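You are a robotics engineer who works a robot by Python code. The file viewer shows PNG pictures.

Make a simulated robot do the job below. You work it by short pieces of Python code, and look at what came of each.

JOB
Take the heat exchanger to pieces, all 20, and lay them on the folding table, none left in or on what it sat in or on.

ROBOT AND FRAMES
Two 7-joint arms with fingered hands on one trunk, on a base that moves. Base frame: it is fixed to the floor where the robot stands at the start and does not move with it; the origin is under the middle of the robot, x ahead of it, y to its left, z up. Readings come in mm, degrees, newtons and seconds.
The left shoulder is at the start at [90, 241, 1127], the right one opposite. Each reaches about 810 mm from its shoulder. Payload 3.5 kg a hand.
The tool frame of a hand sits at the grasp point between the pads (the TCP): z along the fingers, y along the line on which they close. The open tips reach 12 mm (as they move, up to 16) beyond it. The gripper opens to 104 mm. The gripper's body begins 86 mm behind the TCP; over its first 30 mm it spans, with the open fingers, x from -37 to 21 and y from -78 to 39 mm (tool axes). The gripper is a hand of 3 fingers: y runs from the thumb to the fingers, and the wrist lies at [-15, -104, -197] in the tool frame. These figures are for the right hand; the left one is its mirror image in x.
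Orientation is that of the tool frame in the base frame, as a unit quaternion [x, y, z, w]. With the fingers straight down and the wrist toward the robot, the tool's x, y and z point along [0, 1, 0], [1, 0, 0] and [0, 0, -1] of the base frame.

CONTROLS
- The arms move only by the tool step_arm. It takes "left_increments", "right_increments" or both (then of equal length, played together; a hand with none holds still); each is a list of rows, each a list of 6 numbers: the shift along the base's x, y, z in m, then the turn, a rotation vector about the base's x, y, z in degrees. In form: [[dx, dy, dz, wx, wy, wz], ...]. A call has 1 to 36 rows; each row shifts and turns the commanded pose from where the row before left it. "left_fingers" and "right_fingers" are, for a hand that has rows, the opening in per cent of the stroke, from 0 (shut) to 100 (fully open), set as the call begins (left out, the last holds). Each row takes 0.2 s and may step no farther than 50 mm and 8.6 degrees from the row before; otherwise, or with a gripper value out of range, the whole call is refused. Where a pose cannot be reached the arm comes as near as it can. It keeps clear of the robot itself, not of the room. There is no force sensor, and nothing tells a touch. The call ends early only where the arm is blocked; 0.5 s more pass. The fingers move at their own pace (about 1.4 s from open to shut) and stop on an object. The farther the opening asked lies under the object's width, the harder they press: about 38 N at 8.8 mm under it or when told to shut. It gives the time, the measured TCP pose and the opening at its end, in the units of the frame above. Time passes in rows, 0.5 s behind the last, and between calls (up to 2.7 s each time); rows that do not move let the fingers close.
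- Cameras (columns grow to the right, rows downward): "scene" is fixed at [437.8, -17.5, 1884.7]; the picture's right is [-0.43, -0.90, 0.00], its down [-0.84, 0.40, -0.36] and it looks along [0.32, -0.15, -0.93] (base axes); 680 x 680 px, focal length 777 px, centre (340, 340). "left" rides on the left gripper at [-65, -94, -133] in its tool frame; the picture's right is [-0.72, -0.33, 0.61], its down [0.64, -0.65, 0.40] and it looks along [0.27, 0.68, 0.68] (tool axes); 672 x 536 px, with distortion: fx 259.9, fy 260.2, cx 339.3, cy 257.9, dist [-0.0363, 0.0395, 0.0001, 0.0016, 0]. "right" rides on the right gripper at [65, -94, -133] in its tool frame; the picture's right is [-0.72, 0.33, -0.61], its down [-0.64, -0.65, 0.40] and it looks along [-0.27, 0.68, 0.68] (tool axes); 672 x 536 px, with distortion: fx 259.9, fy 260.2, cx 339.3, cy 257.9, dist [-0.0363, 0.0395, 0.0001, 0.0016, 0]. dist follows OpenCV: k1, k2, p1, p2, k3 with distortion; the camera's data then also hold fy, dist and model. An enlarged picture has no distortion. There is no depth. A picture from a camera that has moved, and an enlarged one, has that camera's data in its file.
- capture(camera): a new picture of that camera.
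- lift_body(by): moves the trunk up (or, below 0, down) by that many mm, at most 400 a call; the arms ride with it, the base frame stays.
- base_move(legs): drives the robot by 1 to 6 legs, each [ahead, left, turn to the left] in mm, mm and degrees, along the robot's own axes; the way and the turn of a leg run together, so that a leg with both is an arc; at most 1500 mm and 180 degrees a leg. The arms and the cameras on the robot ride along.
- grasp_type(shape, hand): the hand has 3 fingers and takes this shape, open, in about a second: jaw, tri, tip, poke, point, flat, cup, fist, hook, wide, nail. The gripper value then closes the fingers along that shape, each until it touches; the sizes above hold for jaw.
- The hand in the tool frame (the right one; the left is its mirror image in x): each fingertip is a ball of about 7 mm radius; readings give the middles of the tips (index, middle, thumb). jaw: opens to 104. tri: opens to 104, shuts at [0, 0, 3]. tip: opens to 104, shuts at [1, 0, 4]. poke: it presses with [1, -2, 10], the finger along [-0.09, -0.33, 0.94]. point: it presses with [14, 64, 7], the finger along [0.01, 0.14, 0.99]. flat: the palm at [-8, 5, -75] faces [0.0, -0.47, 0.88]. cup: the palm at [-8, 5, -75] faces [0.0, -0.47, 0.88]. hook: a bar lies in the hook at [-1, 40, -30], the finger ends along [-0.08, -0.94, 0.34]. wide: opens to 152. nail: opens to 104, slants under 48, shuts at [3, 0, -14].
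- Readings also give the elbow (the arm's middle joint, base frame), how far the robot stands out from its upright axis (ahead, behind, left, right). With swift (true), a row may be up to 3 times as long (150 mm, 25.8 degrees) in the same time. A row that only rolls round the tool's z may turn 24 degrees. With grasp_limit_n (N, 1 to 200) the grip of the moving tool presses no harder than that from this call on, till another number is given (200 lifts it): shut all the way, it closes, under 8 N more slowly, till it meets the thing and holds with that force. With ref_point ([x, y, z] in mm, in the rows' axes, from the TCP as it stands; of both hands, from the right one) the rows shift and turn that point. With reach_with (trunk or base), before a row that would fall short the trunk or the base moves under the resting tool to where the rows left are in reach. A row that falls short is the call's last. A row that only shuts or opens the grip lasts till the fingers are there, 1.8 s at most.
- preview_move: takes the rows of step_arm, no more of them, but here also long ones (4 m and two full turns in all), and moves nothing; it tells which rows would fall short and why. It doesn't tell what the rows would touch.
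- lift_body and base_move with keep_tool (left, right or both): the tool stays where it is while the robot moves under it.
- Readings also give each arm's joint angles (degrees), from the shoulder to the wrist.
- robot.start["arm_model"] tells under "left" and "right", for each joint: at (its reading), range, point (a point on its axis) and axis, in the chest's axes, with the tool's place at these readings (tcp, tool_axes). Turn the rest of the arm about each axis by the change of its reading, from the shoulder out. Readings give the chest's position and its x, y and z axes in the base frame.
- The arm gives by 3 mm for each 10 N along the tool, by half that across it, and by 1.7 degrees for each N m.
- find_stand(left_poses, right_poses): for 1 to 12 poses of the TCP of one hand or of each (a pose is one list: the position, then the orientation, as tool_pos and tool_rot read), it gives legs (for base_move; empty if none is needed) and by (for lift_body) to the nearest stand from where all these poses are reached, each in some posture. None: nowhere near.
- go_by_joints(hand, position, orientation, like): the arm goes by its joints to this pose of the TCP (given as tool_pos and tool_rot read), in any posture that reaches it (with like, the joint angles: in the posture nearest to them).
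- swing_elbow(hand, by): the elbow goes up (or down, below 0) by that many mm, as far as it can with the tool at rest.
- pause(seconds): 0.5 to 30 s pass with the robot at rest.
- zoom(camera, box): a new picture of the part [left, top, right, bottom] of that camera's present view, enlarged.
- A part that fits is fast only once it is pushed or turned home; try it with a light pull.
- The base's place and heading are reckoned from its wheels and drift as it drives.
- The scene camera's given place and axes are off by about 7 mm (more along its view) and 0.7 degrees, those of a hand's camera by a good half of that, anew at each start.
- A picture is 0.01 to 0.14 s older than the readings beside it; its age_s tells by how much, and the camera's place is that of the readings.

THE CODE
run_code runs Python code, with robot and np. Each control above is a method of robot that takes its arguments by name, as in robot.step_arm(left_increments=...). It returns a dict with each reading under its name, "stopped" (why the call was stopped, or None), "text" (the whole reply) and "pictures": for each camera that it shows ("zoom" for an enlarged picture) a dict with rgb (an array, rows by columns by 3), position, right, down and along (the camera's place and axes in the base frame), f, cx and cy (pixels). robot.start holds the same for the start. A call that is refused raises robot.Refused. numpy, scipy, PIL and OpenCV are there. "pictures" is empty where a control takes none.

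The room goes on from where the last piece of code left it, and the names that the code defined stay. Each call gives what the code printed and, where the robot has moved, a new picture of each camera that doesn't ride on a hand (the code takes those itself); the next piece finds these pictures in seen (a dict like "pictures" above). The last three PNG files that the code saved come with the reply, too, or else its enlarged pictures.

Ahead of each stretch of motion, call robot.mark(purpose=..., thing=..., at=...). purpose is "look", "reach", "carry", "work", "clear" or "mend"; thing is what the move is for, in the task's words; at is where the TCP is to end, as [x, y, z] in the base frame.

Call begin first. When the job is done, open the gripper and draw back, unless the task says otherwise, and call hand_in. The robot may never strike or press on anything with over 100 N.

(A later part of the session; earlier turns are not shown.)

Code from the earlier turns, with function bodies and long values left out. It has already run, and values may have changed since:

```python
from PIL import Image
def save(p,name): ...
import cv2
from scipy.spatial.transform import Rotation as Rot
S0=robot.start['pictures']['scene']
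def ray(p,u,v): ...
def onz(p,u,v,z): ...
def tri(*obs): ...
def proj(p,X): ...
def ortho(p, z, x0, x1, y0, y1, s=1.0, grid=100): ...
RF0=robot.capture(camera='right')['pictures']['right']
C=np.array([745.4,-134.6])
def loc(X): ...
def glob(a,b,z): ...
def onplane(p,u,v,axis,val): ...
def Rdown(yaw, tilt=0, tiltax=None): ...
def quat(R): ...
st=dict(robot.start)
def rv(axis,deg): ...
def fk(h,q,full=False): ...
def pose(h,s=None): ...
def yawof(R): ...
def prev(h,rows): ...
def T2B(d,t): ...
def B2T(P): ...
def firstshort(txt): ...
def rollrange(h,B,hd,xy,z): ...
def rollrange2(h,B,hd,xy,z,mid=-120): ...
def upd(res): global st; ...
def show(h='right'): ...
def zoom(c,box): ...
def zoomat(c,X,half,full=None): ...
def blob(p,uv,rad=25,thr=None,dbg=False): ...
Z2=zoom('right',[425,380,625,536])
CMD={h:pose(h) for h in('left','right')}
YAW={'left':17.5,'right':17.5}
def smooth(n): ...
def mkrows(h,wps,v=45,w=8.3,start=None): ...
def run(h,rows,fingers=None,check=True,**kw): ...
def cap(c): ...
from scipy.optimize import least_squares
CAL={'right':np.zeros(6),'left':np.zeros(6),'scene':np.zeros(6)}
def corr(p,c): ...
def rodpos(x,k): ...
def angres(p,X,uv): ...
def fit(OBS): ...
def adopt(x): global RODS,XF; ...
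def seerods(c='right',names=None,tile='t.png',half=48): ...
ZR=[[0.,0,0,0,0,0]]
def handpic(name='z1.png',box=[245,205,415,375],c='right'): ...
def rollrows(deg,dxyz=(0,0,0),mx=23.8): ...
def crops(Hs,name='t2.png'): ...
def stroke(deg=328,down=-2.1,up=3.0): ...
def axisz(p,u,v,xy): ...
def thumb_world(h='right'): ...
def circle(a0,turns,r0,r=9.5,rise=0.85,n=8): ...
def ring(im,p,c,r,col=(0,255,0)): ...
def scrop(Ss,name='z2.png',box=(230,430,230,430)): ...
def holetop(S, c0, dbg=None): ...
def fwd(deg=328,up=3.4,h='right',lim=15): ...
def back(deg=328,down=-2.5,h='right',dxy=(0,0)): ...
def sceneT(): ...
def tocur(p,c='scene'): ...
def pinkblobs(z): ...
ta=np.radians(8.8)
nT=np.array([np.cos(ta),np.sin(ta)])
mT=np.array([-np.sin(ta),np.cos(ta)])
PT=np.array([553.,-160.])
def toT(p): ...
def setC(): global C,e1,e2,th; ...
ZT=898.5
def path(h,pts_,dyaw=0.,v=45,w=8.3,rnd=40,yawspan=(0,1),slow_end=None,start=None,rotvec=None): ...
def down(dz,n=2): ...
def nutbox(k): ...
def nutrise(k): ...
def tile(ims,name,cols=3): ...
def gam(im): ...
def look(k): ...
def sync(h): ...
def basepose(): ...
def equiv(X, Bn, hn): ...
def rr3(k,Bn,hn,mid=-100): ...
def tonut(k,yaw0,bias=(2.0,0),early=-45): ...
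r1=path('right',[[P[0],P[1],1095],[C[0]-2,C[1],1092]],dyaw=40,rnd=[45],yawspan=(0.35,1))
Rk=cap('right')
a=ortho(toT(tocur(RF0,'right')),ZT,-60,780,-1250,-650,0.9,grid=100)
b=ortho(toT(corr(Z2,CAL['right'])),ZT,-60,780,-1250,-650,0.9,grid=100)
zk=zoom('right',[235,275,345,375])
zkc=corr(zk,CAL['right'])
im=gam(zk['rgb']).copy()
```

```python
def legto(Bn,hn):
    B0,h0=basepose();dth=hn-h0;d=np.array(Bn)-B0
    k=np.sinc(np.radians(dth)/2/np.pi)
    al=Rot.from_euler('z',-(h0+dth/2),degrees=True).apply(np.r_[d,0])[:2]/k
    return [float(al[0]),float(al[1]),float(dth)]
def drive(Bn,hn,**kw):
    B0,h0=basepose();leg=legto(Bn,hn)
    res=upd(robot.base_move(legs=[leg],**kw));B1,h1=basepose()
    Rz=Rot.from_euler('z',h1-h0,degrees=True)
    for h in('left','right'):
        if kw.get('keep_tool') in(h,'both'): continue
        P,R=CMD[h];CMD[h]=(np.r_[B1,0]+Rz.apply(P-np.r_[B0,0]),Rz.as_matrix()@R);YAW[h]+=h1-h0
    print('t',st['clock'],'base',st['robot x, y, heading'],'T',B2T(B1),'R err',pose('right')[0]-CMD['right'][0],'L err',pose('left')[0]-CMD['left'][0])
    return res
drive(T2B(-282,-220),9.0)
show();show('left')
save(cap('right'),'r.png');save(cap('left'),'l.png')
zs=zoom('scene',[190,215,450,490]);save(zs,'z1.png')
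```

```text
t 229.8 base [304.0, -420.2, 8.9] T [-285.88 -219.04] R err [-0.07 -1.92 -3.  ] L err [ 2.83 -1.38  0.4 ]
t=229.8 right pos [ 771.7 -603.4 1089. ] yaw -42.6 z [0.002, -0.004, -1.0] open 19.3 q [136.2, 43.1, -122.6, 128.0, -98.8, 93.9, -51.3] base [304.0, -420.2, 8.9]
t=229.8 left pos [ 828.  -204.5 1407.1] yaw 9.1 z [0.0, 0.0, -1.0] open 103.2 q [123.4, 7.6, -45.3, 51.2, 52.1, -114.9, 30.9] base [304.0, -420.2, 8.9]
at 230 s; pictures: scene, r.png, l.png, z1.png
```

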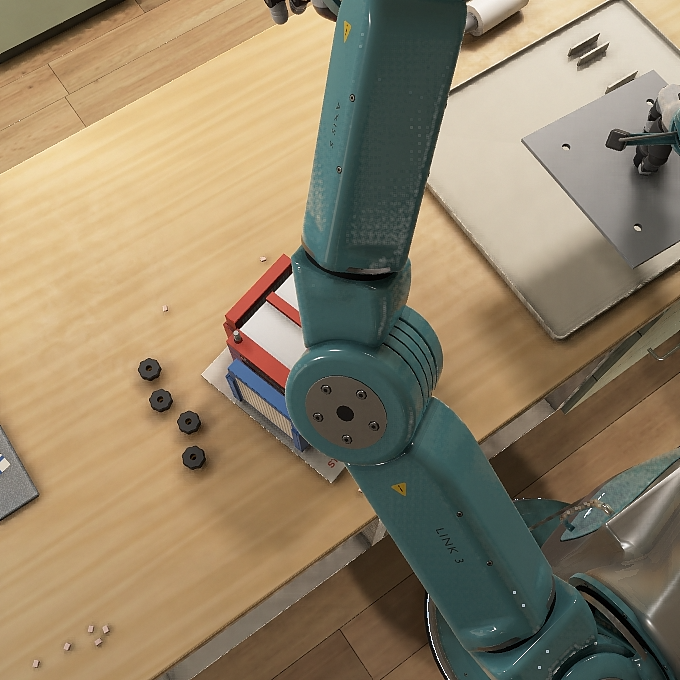

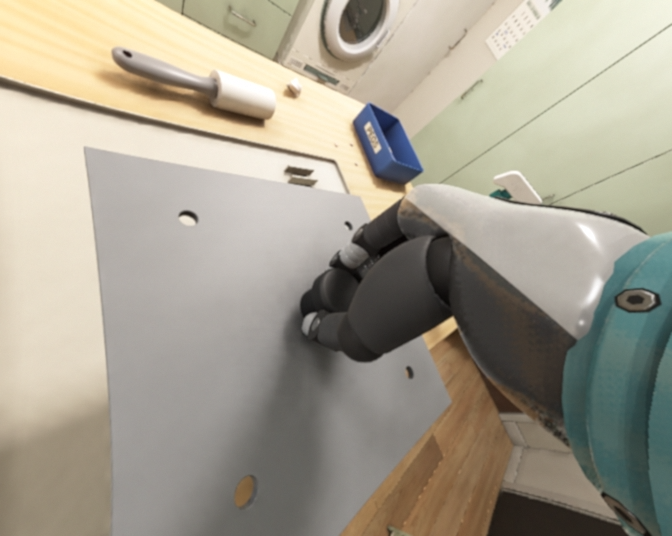

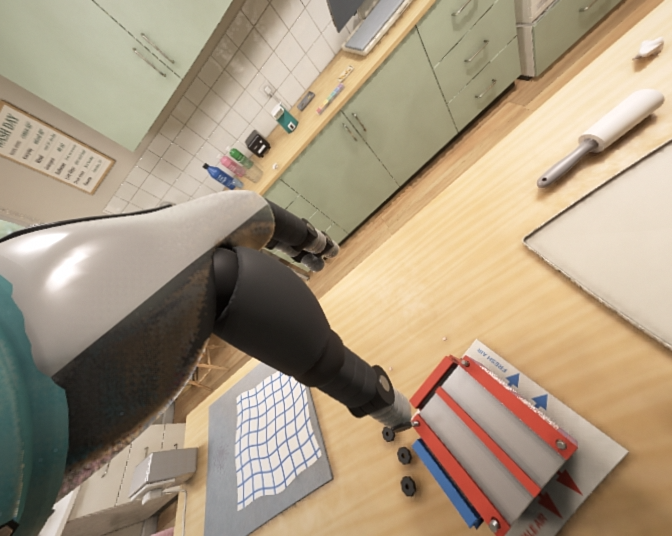

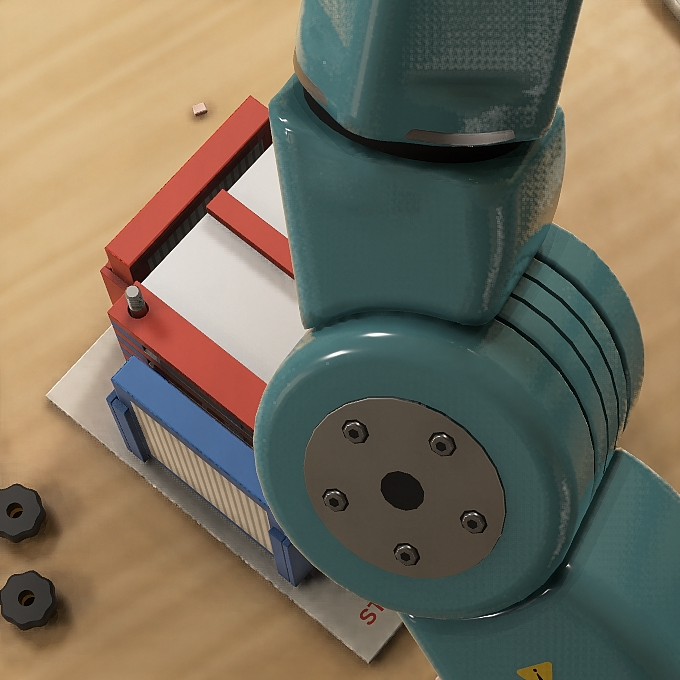

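```python
LZ=zoom('left',[395,325,640,536]);save(LZ,'z1.png')
LZ2=zoom('left',[490,390,610,490]);save(LZ2,'z2.png')
zs2=zoom('scene',[205,245,318,400]);save(zs2,'z3.png')
```

```text
at 230 s; pictures: z1.png, z2.png, z3.png
```

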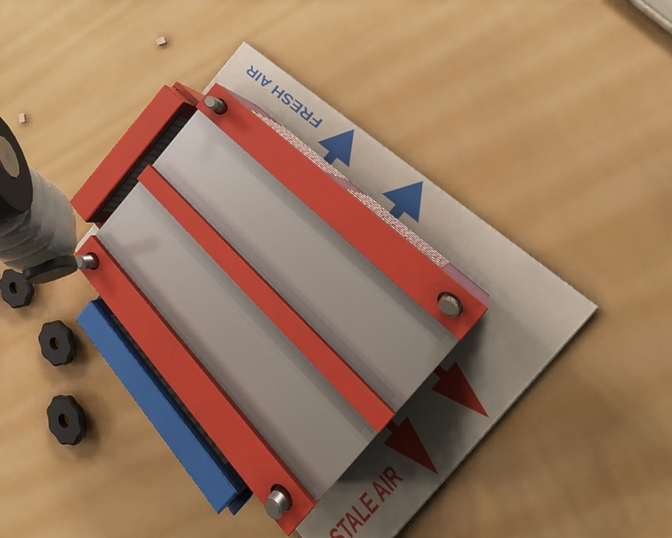

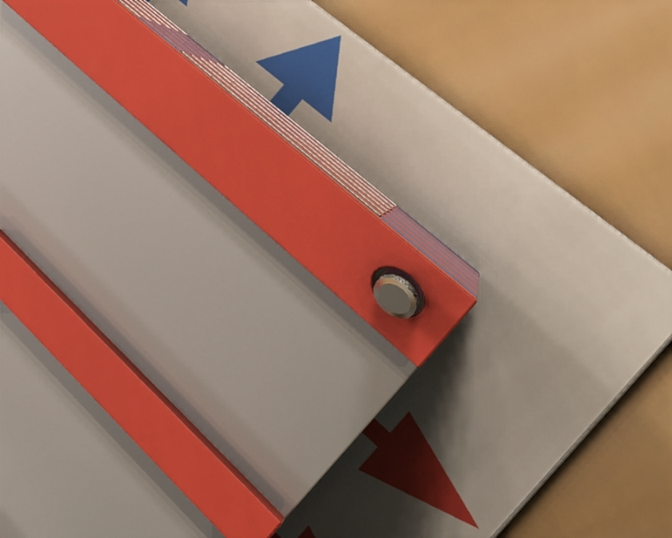

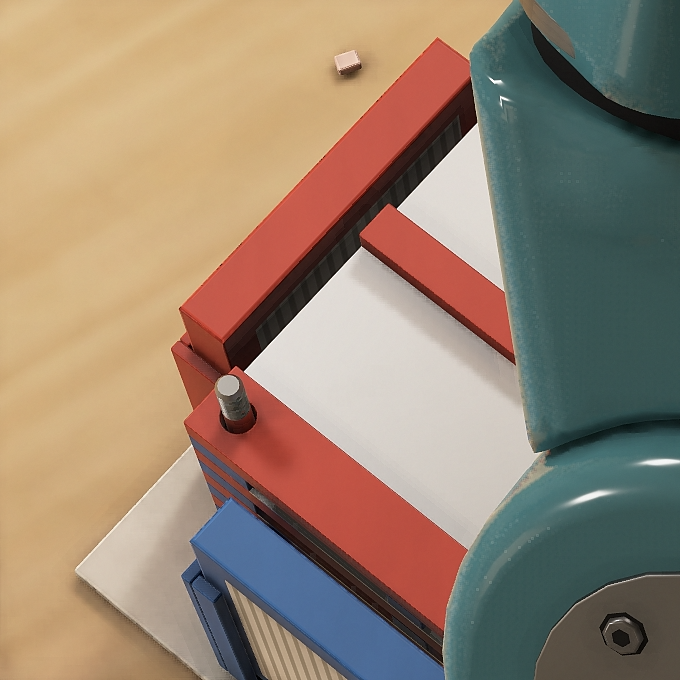

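```python
p=T2B(66,-928);q_=T2B(66,-740)
rows=path('right',[[*q_,1020],[*p,965]],dyaw=2.0,rnd=80,v=45)
run('right',rows);print(st['right_elbow'])
Rl=cap('right');save(Rl,'r.png')
Image.fromarray(ortho(toT(corr(Rl,CAL['right'])),ZT,-100,400,-1200,-650,1.4,grid=50)).save('o1.png')
```

```text
t=233.5 right pos [  761.6 -1068.    964.2] err [ 1.41 -1.02 -0.8 ] rot err [-0.29 -0.15 -0.05] yaw -40.3 open 18.8 q [129.3, 107.9, -123.2, 88.7, -122.8, 57.9, -139.7]
[398.4, -946.8, 1174.0]
at 234 s; pictures: scene, r.png, o1.png
```

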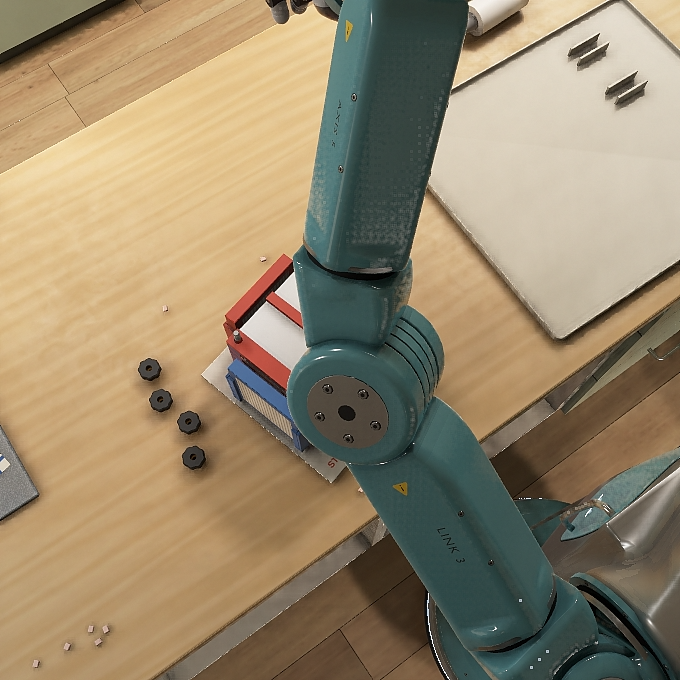

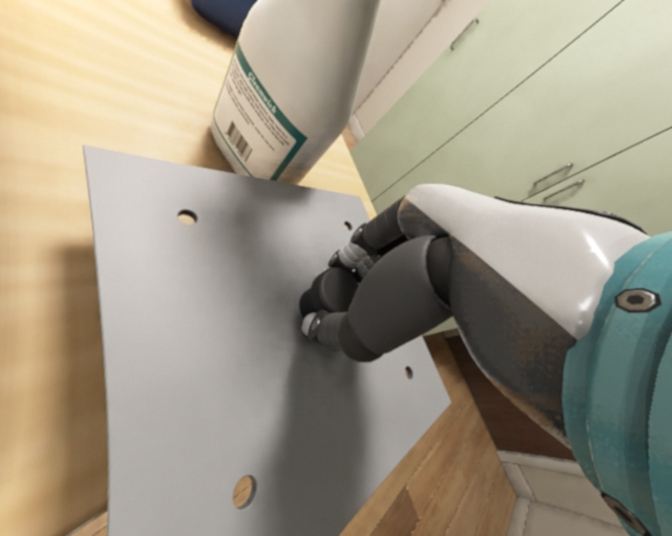

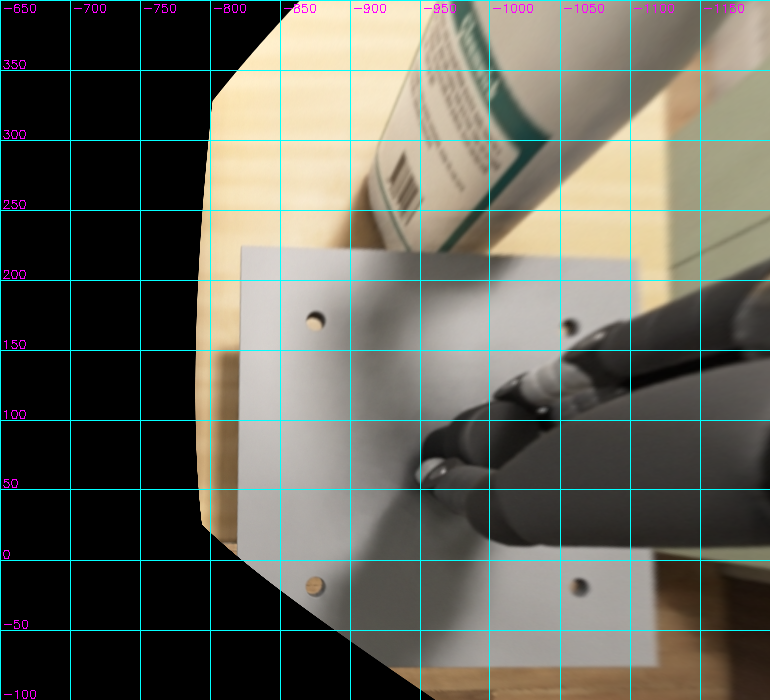

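```python
p=T2B(66,-924)
run('right',path('right',[[*p,928]],dyaw=1.0,v=20))
Rl=cap('right');save(Rl,'r.png')
zb_=zoom('right',[60,90,400,260])
Image.fromarray(ortho(toT(corr(zb_,CAL['right'])),ZT+3,130,330,-1080,-780,3,grid=20)).save('o1.png');save(zb_,'z1.png')
```

```text
t=234.6 right pos [  760.4 -1067.4   928.3] err [ 0.82 -4.37  0.3 ] rot err [-0.24 -0.26 -0.02] yaw -39.3 open 18.8 q [123.0, 106.0, -126.9, 87.0, -122.3, 48.8, -135.7]
at 235 s; pictures: scene, r.png, o1.png, z1.png
```

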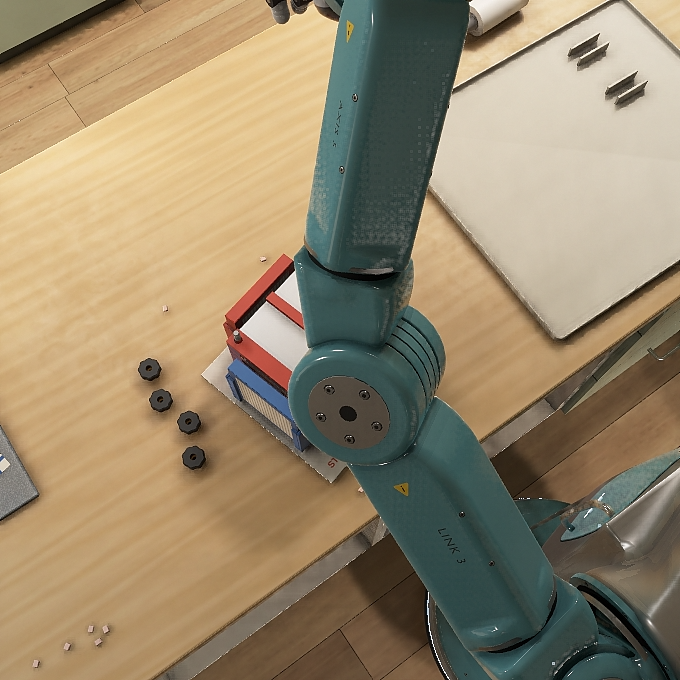

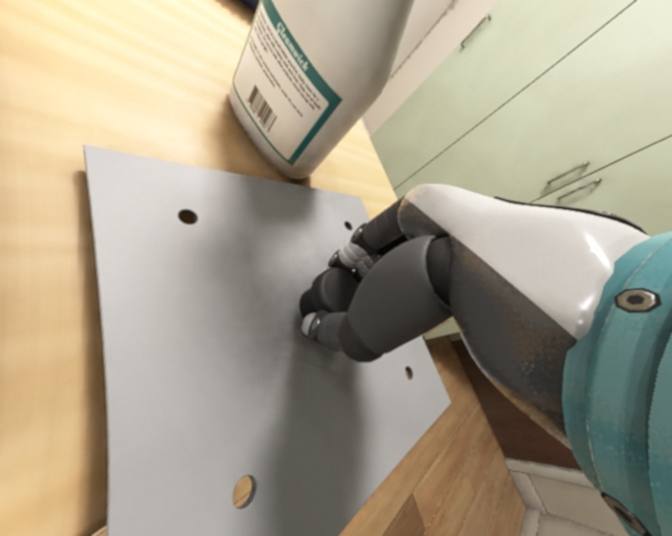

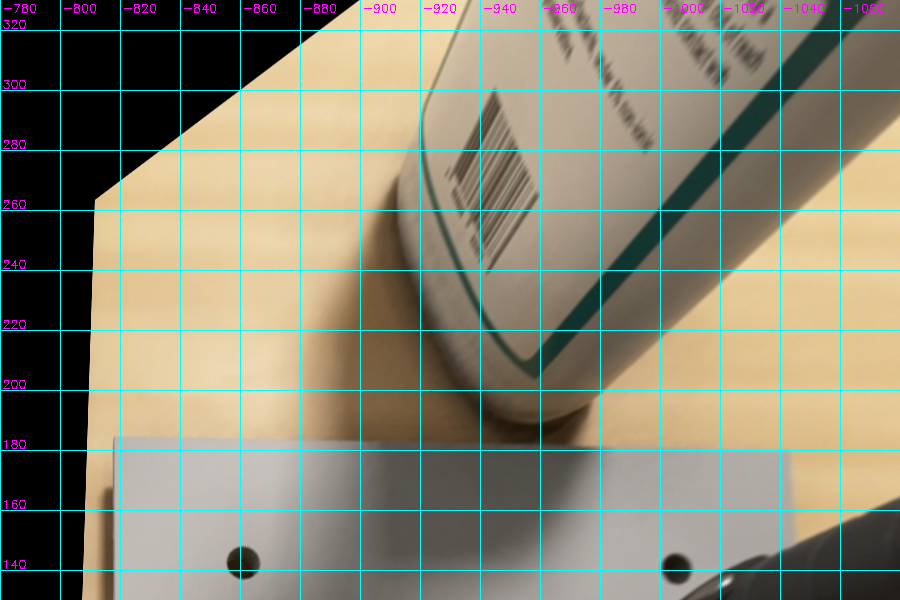

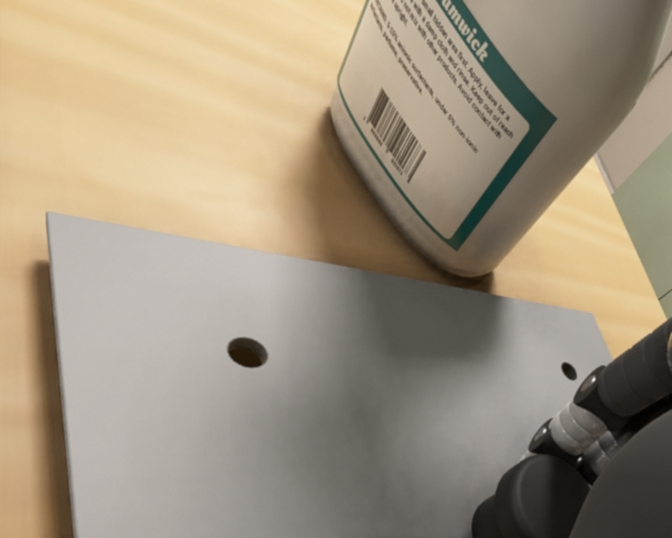

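```python
def fitpose(pobs,model,x0):
    # pobs: list of (picture, uv); model: points in the thing's frame; x = pos(3), rotvec deg(3)
    def f(x):
        R=Rot.from_rotvec(np.radians(x[3:])).as_matrix();r_=[]
        for (p,uv),m in zip(pobs,model): r_+=list(angres(p,x[:3]+R@np.array(m,float),np.array(uv,float)))
        return np.array(r_)
    s=least_squares(f,x0);return s.x,s.fun
Rc=corr(Rl,CAL['right'])
x,e=fitpose([(Rc,uv) for uv in ((187.3,215.3),(347.8,224.8),(409,372),(244,491),(84,146),(361,197),(451,403))],[(69,69,0),(69,-69,0),(-69,-69,0),(-69,69,0),(108,108,0),(108,-108,0),(-108,-108,0)],np.r_[pose('right')[0]-[0,0,15],0,0,9.])
print(x,B2T(x[:2]),e,pose('right')[0])
```

```text
[  760.63 -1065.25   914.78     0.96     2.53     8.77] [  66.69 -926.36] [-0.14  0.42  0.68  0.48  0.15  0.75 -0.45  0.08  0.61 -0.46 -1.   -0.76  0.12 -0.52] [  760.4 -1067.4   928.3]
at 235 s; pictures: none, as the robot has not moved
```

```python
d4=nT*4/1000
run('right',[[d4[0]/2,d4[1]/2,-0.004,-0.5,-1.25,0],[d4[0]/2,d4[1]/2,-0.005,-0.5,-1.25,0],[0,0,-0.004,0,0,0]])
Rl=cap('right');save(Rl,'r.png')
```

```text
t=235.6 right pos [  764.  -1064.5   918.9] err [ 0.47 -2.09  3.9 ] rot err [-0.11 -0.2  -0.13] yaw -39.3 open 18.7 q [117.8, 104.8, -127.3, 87.2, -125.3, 42.2, -129.4]
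at 236 s; pictures: scene, r.png
```

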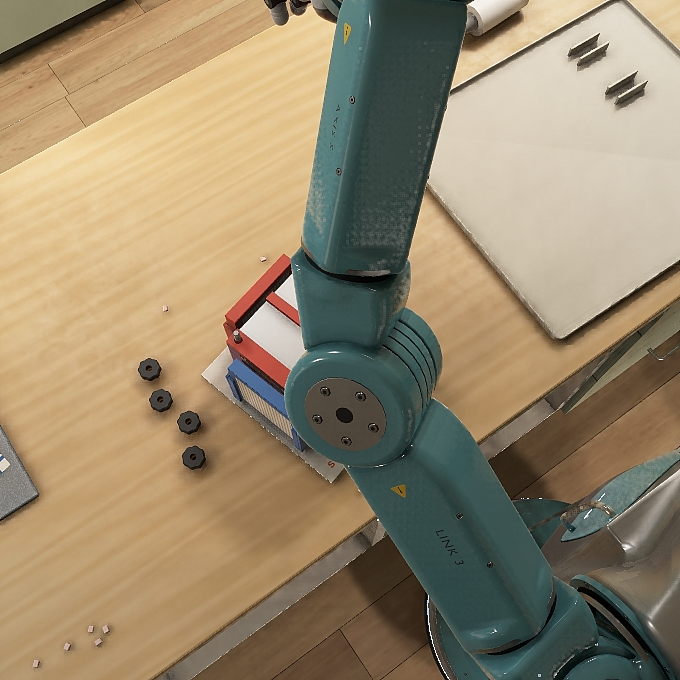

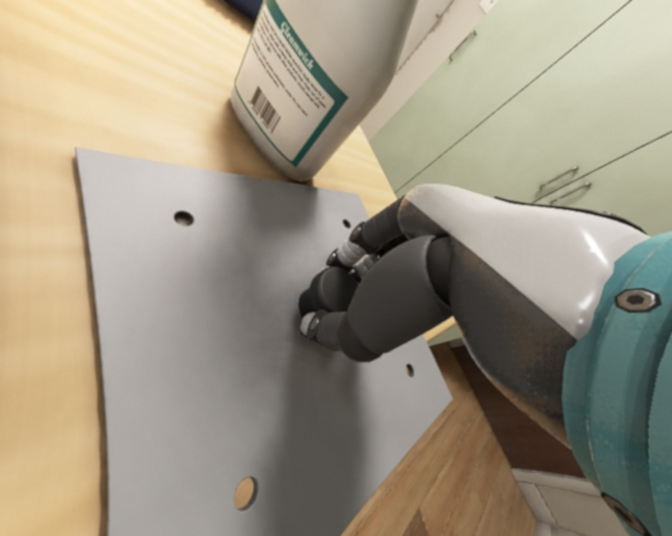

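```python
robot.mark(purpose='clear',thing='lid',at=[*map(float,CMD['right'][0][:2]),990])
run('right',ZR,fingers=50,check=False)
P=CMD['right'][0]
run('right',[[0,0,0.015,0.3,0.8,0],[0,0,0.028,0.7,1.7,0],[0,0,0.032,0,0,0]])
Rl=cap('right');save(Rl,'r.png')
im=np.asarray(LZ2['rgb'])[150:330,300:520];Image.fromarray(cv2.resize(im.astype(np.uint8),None,fx=4,fy=4,interpolation=cv2.INTER_CUBIC)).save('z1.png')
```

```text
t=237.3 right pos [  766.3 -1065.    917.7] err [ 2.77 -2.59  2.7 ] rot err [ 0.25 -0.16 -0.12] yaw -39.3 open 55.8 q [117.8, 104.4, -127.3, 86.6, -124.3, 42.2, -129.9]
t=238.9 right pos [  763.  -1065.7   990.8] err [-0.53 -3.29  0.8 ] rot err [ 0.01 -0.26 -0.02] yaw -39.3 open 52.9 q [119.7, 106.1, -113.4, 88.7, -118.6, 58.3, -141.0]
at 239 s; pictures: scene, r.png, z1.png
```

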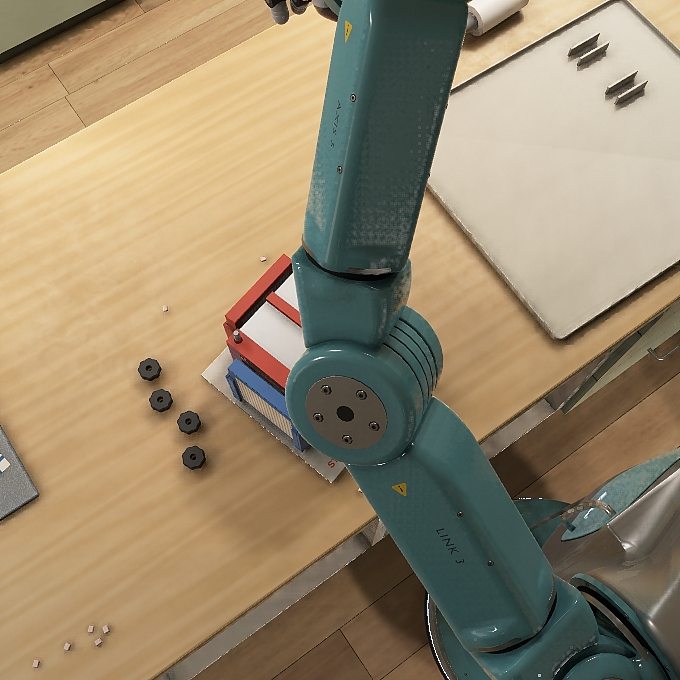

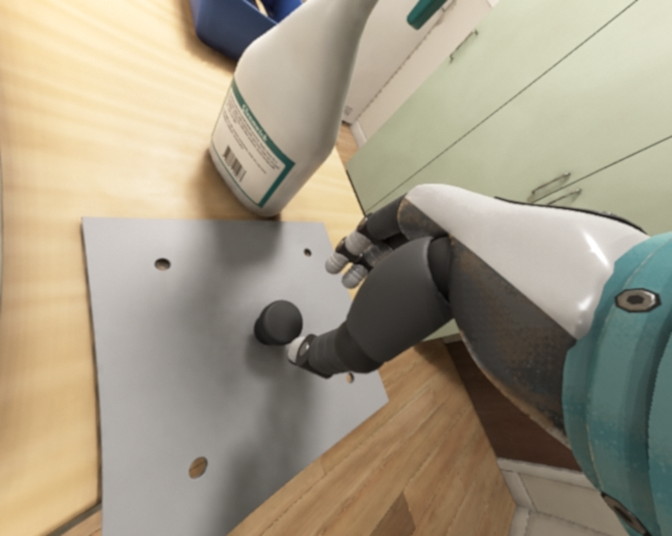

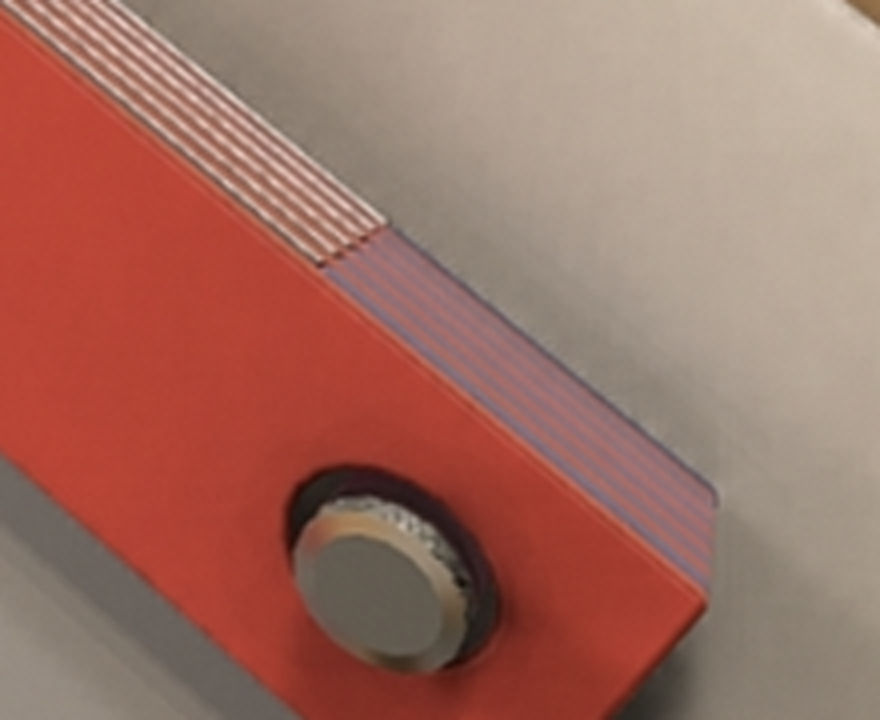

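```python
S1B=T2B(-266,-157);S1H=8.8+46
B0,h0=basepose()
X=equiv(np.r_[C,1175],S1B,S1H);dy=(-65.2-(S1H-h0))-YAW['right'];print(X,B2T(X),dy)
robot.mark(purpose='reach',thing='top plate',at=[*map(float,C),1025])
P=CMD['right'][0]
rows=path('right',[[*T2B(70,-800),1050],X],dyaw=dy,rnd=80,yawspan=(0.15,1))
run('right',rows,fingers=32)
drive(S1B,S1H)
res=upd(robot.lift_body(by=-100));
for h in('left','right'): CMD[h]=(CMD[h][0]-[0,0,100],CMD[h][1])
print(res['text']);print(pose('right')[0]-CMD['right'][0])
Rp=cap('right');save(Rp,'r.png')
```

```text
[ 764.52 -599.54 1175.  ] [ 141.79 -466.72] -71.79173853277948
t=242.2 right pos [ 766.8 -599.6 1173.5] err [ 2.28 -0.06 -1.5 ] rot err [-0.18  0.04 -0.1 ] yaw -111.1 open 32.6 q [139.6, 25.6, -125.2, 92.8, -57.5, 115.0, -9.8]
t 244.9 base [315.0, -359.6, 53.5] T [-265.73 -160.84] R err [-0.18  3.9  -1.7 ] L err [2.78 3.45 0.5 ]
clock: 246.7
left_tool_pos: [534.5, 164.3, 1308.2]
left_tool_rot: [0.313, 0.95, 0.003, 0.0]
left_opening: 103.2
left_shape: jaw
left_fingertips: [[-5.7, 57.6, 2.5], [10.9, 58.9, 4.4], [0.3, -59.2, 2.4]]
left_joint angles: [131.3, 14.3, -55.0, 62.1, 66.4, -115.1, 40.2]
left_elbow: [281.0, 92.7, 1289.6]
right_tool_pos: [769.3, -160.3, 1074.2]
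right_tool_rot: [0.979, 0.202, 0.002, 0.0]
right_opening: 32.6
right_shape: jaw
right_fingertips: [[6.9, 23.9, 4.0], [-10.5, 23.8, 4.3], [0.2, -23.8, 2.7]]
right_joint angles: [146.9, 29.5, -123.0, 101.4, -55.3, 114.9, -3.8]
right_elbow: [783.1, -337.1, 1311.0]
trunk travel left (down, up): [-224.0, 530.0]
robot x, y, heading: [314.9, -359.6, 53.6]
stands out: [625.0, 240.0, 370.0, 442.0]
chest position: [357.0, -298.0, 1131.1]
chest axes: [[0.5826, 0.789, -0.1952], [-0.8045, 0.594, 0.0], [0.116, 0.157, 0.9808]]
[ 0.62  3.5  -0.8 ]
at 247 s; pictures: scene, r.png
```

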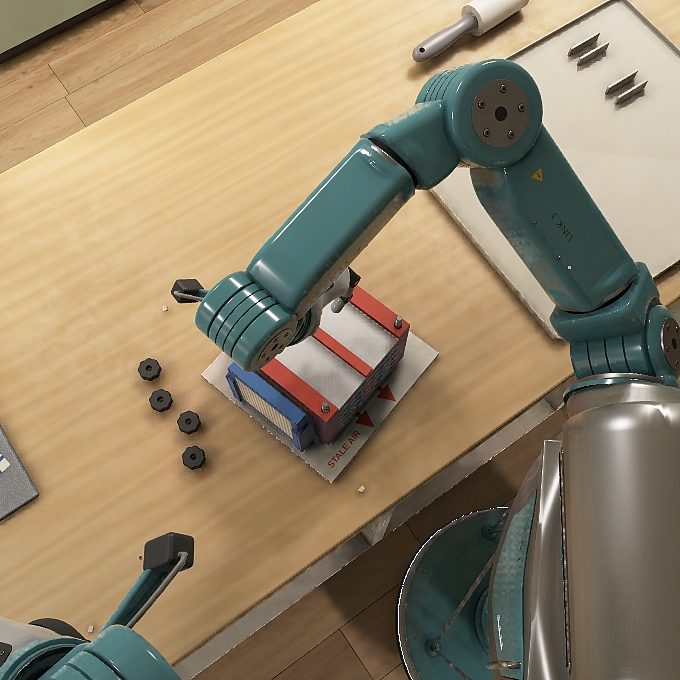

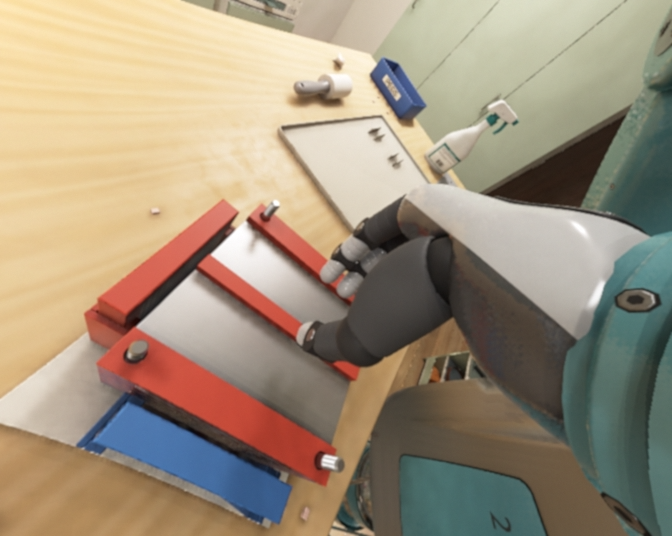

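```python
zs=zoom('scene',[305,335,418,448]);save(zs,'z1.png');ZSfront=zs
G={'FL':(137,348),'FR':(276,203),'NL':(339,464)}
ims=[];ZR_={}
for k,(u,v) in G.items():
    z=zoom('right',[u-56,v-45,u+56,v+45]);ZR_[k]=z;ims.append(np.asarray(z['rgb']).astype(np.uint8))
z=zoom('right',[150,205,262,295]);ZR_['rib']=z;ims.append(np.asarray(z['rgb']).astype(np.uint8))
tile(ims,'t.png',2)
```

```text
at 247 s; pictures: z1.png, t.png
```

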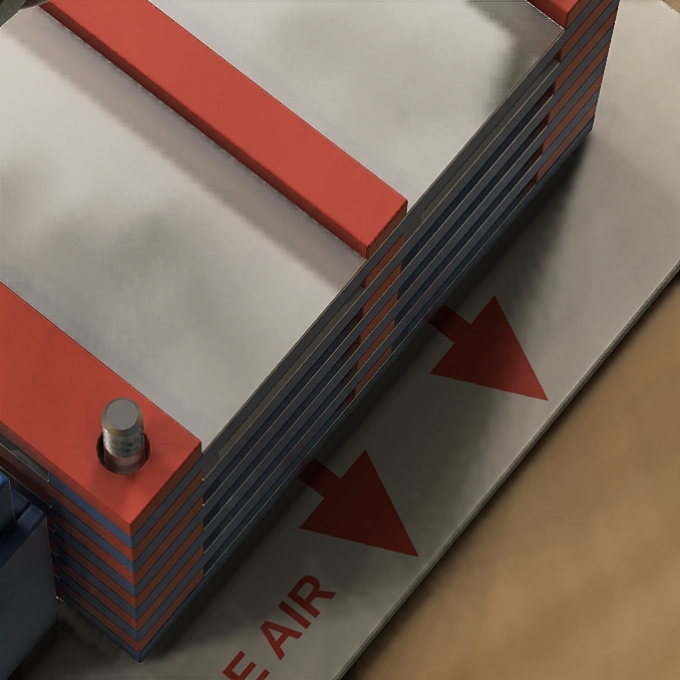

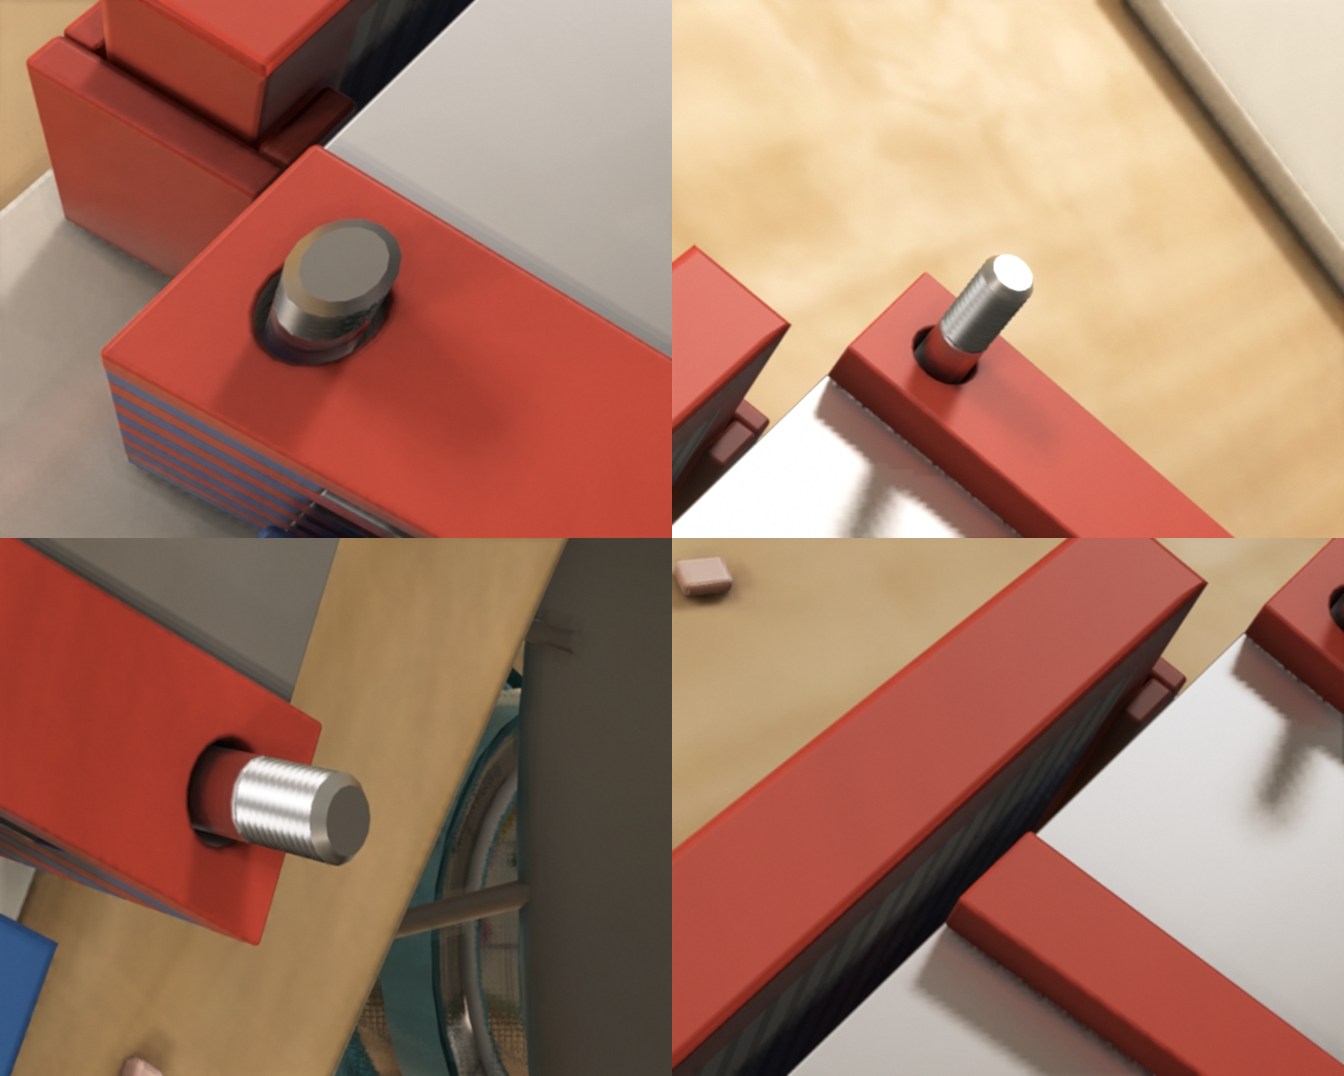

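```python
im=np.asarray(ZSfront['rgb'])[500:680,60:240];Image.fromarray(cv2.resize(gam(im),None,fx=5,fy=5,interpolation=cv2.INTER_CUBIC)).save('z1.png')
ob={'FL':(ZR_['FL'],(344,259)),'FR':(ZR_['FR'],(1013-672,273)),'NL':(ZR_['NL'],(348,817-538))}
def reloc(ob,fitz=True):
    def f(x):
        xx=np.r_[x[:4],XF[4]];r_=[]
        for k,(p,uv) in ob.items(): r_+=list(angres(corr(p,CAL['right']),rodpos(xx,k),np.array(uv,float))/0.5)
        return np.r_[r_,(x[2]-1041)/(3 if fitz else 0.1),(x[3]-XF[3])/3]
    s=least_squares(f,XF[:4]);print('reloc',s.x,'was',XF[:4],s.fun*0.5);return s.x
x=reloc(ob)
XF[:4]=x;adopt(XF);setC();SC=tocur(S0)
q=corr(ZR_['rib'],CAL['right']);f_=corr(ZR_['FR'],CAL['right']);l_=corr(ZR_['FL'],CAL['right']);n_=corr(ZR_['NL'],CAL['right'])
Sf=tocur(ZSfront)
print('NL corner',*[(loc(X),e) for X,e in [tri((n_,259,944-538),(Sf,130,527))]],'NL inner',*[(loc(X),e) for X,e in [tri((n_,321,722-538),(Sf,201,442))]])
for zt in (1019,1021):
  print(zt,'rib',loc(onz(q,1032-672,831-538,zt)),loc(onz(q,960-672,896-538,zt)),'near',loc(onz(Sf,407,200,zt)),loc(onz(Sf,369,249,zt)),'FL',loc(onz(l_,104,354,zt)),loc(onz(l_,317,147,zt)),'FR',loc(onz(f_,926-672,273,zt)),loc(onz(f_,850-672,348,zt)))
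  X=onz(q,960-672,896-538,zt);print(' rib foot',axisz(q,947-672,923-538,X[:2]));X=onz(f_,850-672,348,zt);print(' side foot',axisz(f_,830-672,377,X[:2]))
```

```text
reloc [ 769.04 -161.03 1040.73   23.39] was [ 763.27 -149.8  1041.04   24.82] [ 0.2   0.17  0.01 -0.24 -0.2   0.06 -0.05 -0.24]
NL corner (array([ -79.54,   80.16, 1018.07]), array([0.2, 0.2])) NL inner (array([ -79.33,   58.42, 1018.08]), array([0.08, 0.08]))
1019 rib [  79.44   -5.21 1019.  ] [  79.81    7.09 1019.  ] near [ -79.52   -5.61 1019.  ] [ -80.08    7.15 1019.  ] FL [  79.23   80.17 1019.  ] [  79.28   58.97 1019.  ] FR [  79.34  -77.74 1019.  ] [  79.19  -56.5  1019.  ]
 rib foot (np.float64(1010.8651166309487), np.float64(0.3599828963668893))
 side foot (np.float64(1010.6731228954064), np.float64(0.13998632795890373))
1021 rib [  79.24   -4.13 1021.  ] [  79.6     8.03 1021.  ] near [ -79.89   -5.02 1021.  ] [ -80.45    7.72 1021.  ] FL [  79.03   80.33 1021.  ] [  79.08   59.36 1021.  ] FR [  79.13  -75.88 1021.  ] [  78.99  -54.87 1021.  ]
 rib foot (np.float64(1012.9524112193685), np.float64(0.3561199572992511))
 side foot (np.float64(1012.762477748659), np.float64(0.13848414921469737))
at 247 s; pictures: z1.png
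```

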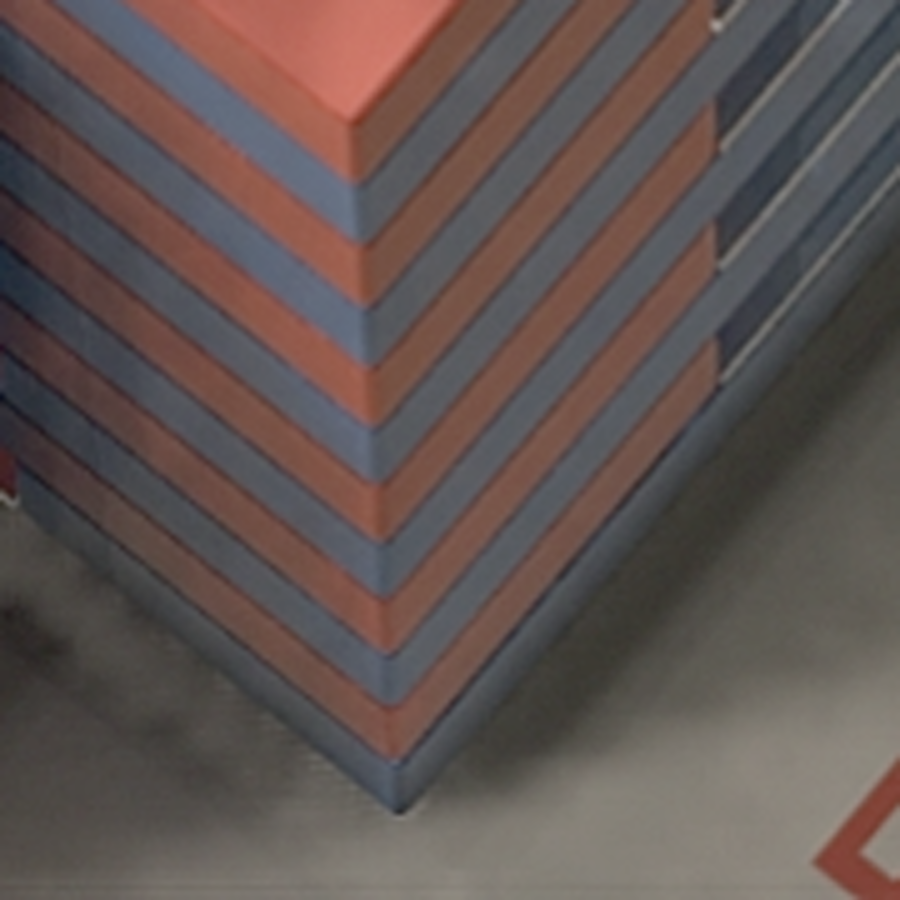

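```python
def setT():
    global ta,nT,mT,PT
    ta=np.radians(XF[3]-16.02);nT=np.array([np.cos(ta),np.sin(ta)]);mT=np.array([-np.sin(ta),np.cos(ta)])
    PT=XF[:2]-209.7*nT+20.1*mT
setT()
print('base T',B2T(basepose()[0]),'ta',np.degrees(ta))
Xc=onz(Sf,130.4,524,1018.1)
print([round(axisz(Sf,60+(352+46*(y-120)/692)/5,500+y/5,Xc[:2])[0],1) for y in (120,185,245,308,368,428,485,542,598,652,708,760,812)])
print('mat corner',B2T(onz(SC,38.5,496,903)),'mat',B2T(onz(SC,0,428,903)),'tray',B2T(onz(SC,385,131,910)),B2T(onz(SC,557,341,905)))
for uv in ((149,368),(160,399),(188,421),(193,457)): print('nut',B2T(onz(SC,*uv,914)))
SLOT={'A3':(611,-218),'B2':(611,-49),'A2':(442,-218),'B1':(442,-49),'C1':(442,120),'C2':(611,120),'D3':(611,289),'D2':(442,289),'D1':(273,291),'R1':(89,176),'R2':(89,345),'R3':(89,514)}
TILT=4.0
def Rhand(yaw,tilt=None):
    return Rdown(yaw)@Rot.from_euler('x',TILT if tilt is None else tilt,degrees=True).as_matrix()
def rotto(h,R): return np.degrees(Rot.from_matrix(R@CMD[h][1].T).as_rotvec())
def tryslot(name,yawT,first=None):
    P=CMD['right'][0];yaw=np.degrees(ta)+yawT;p=T2B(*SLOT[name])
    r0=[[0,0,0,*map(float,rotto('right',Rhand(YAW['right'])))]]
    rows=r0+path('right',[[*p,1075],[*p,911]],dyaw=yaw-YAW['right'],rnd=100,yawspan=(0,0.8))
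    txt=prev('right',rows);print(name,yawT,len(rows),txt[:170].replace('\n',' '))
for nm,y in (('A3',0),('B2',0),('A2',0),('A2',-90),('B1',0),('B1',-90),('C1',0),('C1',-90),('C2',0)): tryslot(nm,y)
```

```text
base T [-266.15 -158.8 ] ta 7.367248650058727
[np.float64(1018.1), np.float64(1008.4), np.float64(999.3), np.float64(989.5), np.float64(980.0), np.float64(970.4), np.float64(961.0), np.float64(951.5), np.float64(942.0), np.float64(932.6), np.float64(922.7), np.float64(913.4), np.float64(903.9)]
mat corner [266.45 374.69] mat [375.26 376.03] tray [ 462.29 -309.26] [  53.22 -304.01]
nut [332.07 173.73]
nut [286.18 183.19]
nut [239.5 168.1]
nut [194.89 187.06]
A3 0 15 every row is in reach right fingertips at the last pose, as now bent (base frame): [[1215.0, -293.0, 904.0], [1217.0, -310.0, 904.0], [1168.0, -305.0, 908.0]]
B2 0 14 right hand would fall short: row 11 (row 11: the arm is stretched; short by 18.0 mm and 3.0 degrees; the last pose is in reach with the trunk moved by -50.0 mm; with reac
A2 0 13 every row is in reach right fingertips at the last pose, as now bent (base frame): [[1048.0, -315.0, 904.0], [1050.0, -332.0, 904.0], [1001.0, -327.0, 908.0]]
A2 -90 12 every row is in reach right fingertips at the last pose, as now bent (base frame): [[1034.0, -347.0, 904.0], [1017.0, -349.0, 904.0], [1022.0, -300.0, 908.0]]
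B1 0 13 every row is in reach right fingertips at the last pose, as now bent (base frame): [[1026.0, -147.0, 904.0], [1028.0, -164.0, 904.0], [979.0, -159.0, 908.0]]
B1 -90 10 every row is in reach right fingertips at the last pose, as now bent (base frame): [[1012.0, -179.0, 904.0], [995.0, -181.0, 904.0], [1000.0, -132.0, 908.0]]
C1 0 13 every row is in reach right fingertips at the last pose, as now bent (base frame): [[1004.0, 20.0, 904.0], [1006.0, 4.0, 904.0], [957.0, 9.0, 908.0]]
C1 -90 11 right hand would fall short: row 6, 7, 8 (row 6: joint 3, 6 at its end (1 is at the shoulder); short by 24.0 mm and 1.0 degrees; no clear posture reaches the last pose fr
C2 0 15 right hand would fall short: row 9, 10, 11, 12 (row 9: the arm is stretched; short by 25.0 mm and 4.0 degrees; no clear posture reaches the last pose from here; it does w
at 247 s; pictures: scene
```

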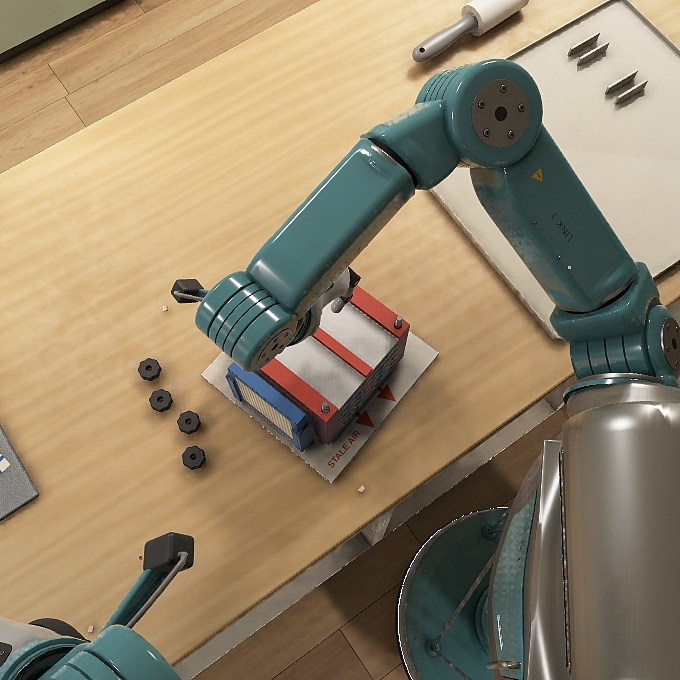

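```python
SLOT={'A3':(611,-226),'B2':(609,-56),'A2':(441,-216),'B1':(441,-48),'C1':(441,120),'C2':(610,114),'D3':(610,285),'D2':(442,288),'D1':(273,289),'R1':(89,176),'R2':(89,345),'R3':(89,514)}
def ztop(i): return 1018.1-9.52*i      # rib top of plate i (0 = top)
BIAS=np.array([1.0,2.0,0.0])
yaw=XF[3]-90
tgt=glob(0,0.7,ztop(0)-8.1+12.3)-BIAS
rv_=rotto('right',Rhand(yaw));print(rv_)
rows=path('right',[[*tgt[:2],1045],tgt],rotvec=rv_,v=22,rnd=10,yawspan=(0,0.6))
run('right',rows,fingers=30)
print(st['right_fingertips'],loc(pose('right')[0]))
handpic('z1.png',[265,235,385,375]);save(zoom('scene',[265,275,378,388]),'z2.png')
```

```text
[ 3.8   1.69 -0.11]
t=247.9 right pos [ 767.1 -157.8 1023.2] err [-0.66  4.58  0.9 ] rot err [-0.02 -0.01  0.04] yaw -66.6 open 31.6 q [142.4, 32.7, -123.6, 107.0, -59.2, 107.0, -0.1]
[[6.3, 20.7, 4.2], [-10.6, 22.4, 3.8], [-0.4, -22.9, 3.0]] [  -0.5     3.73 1023.2 ]
at 248 s; pictures: scene, z1.png, z2.png
```

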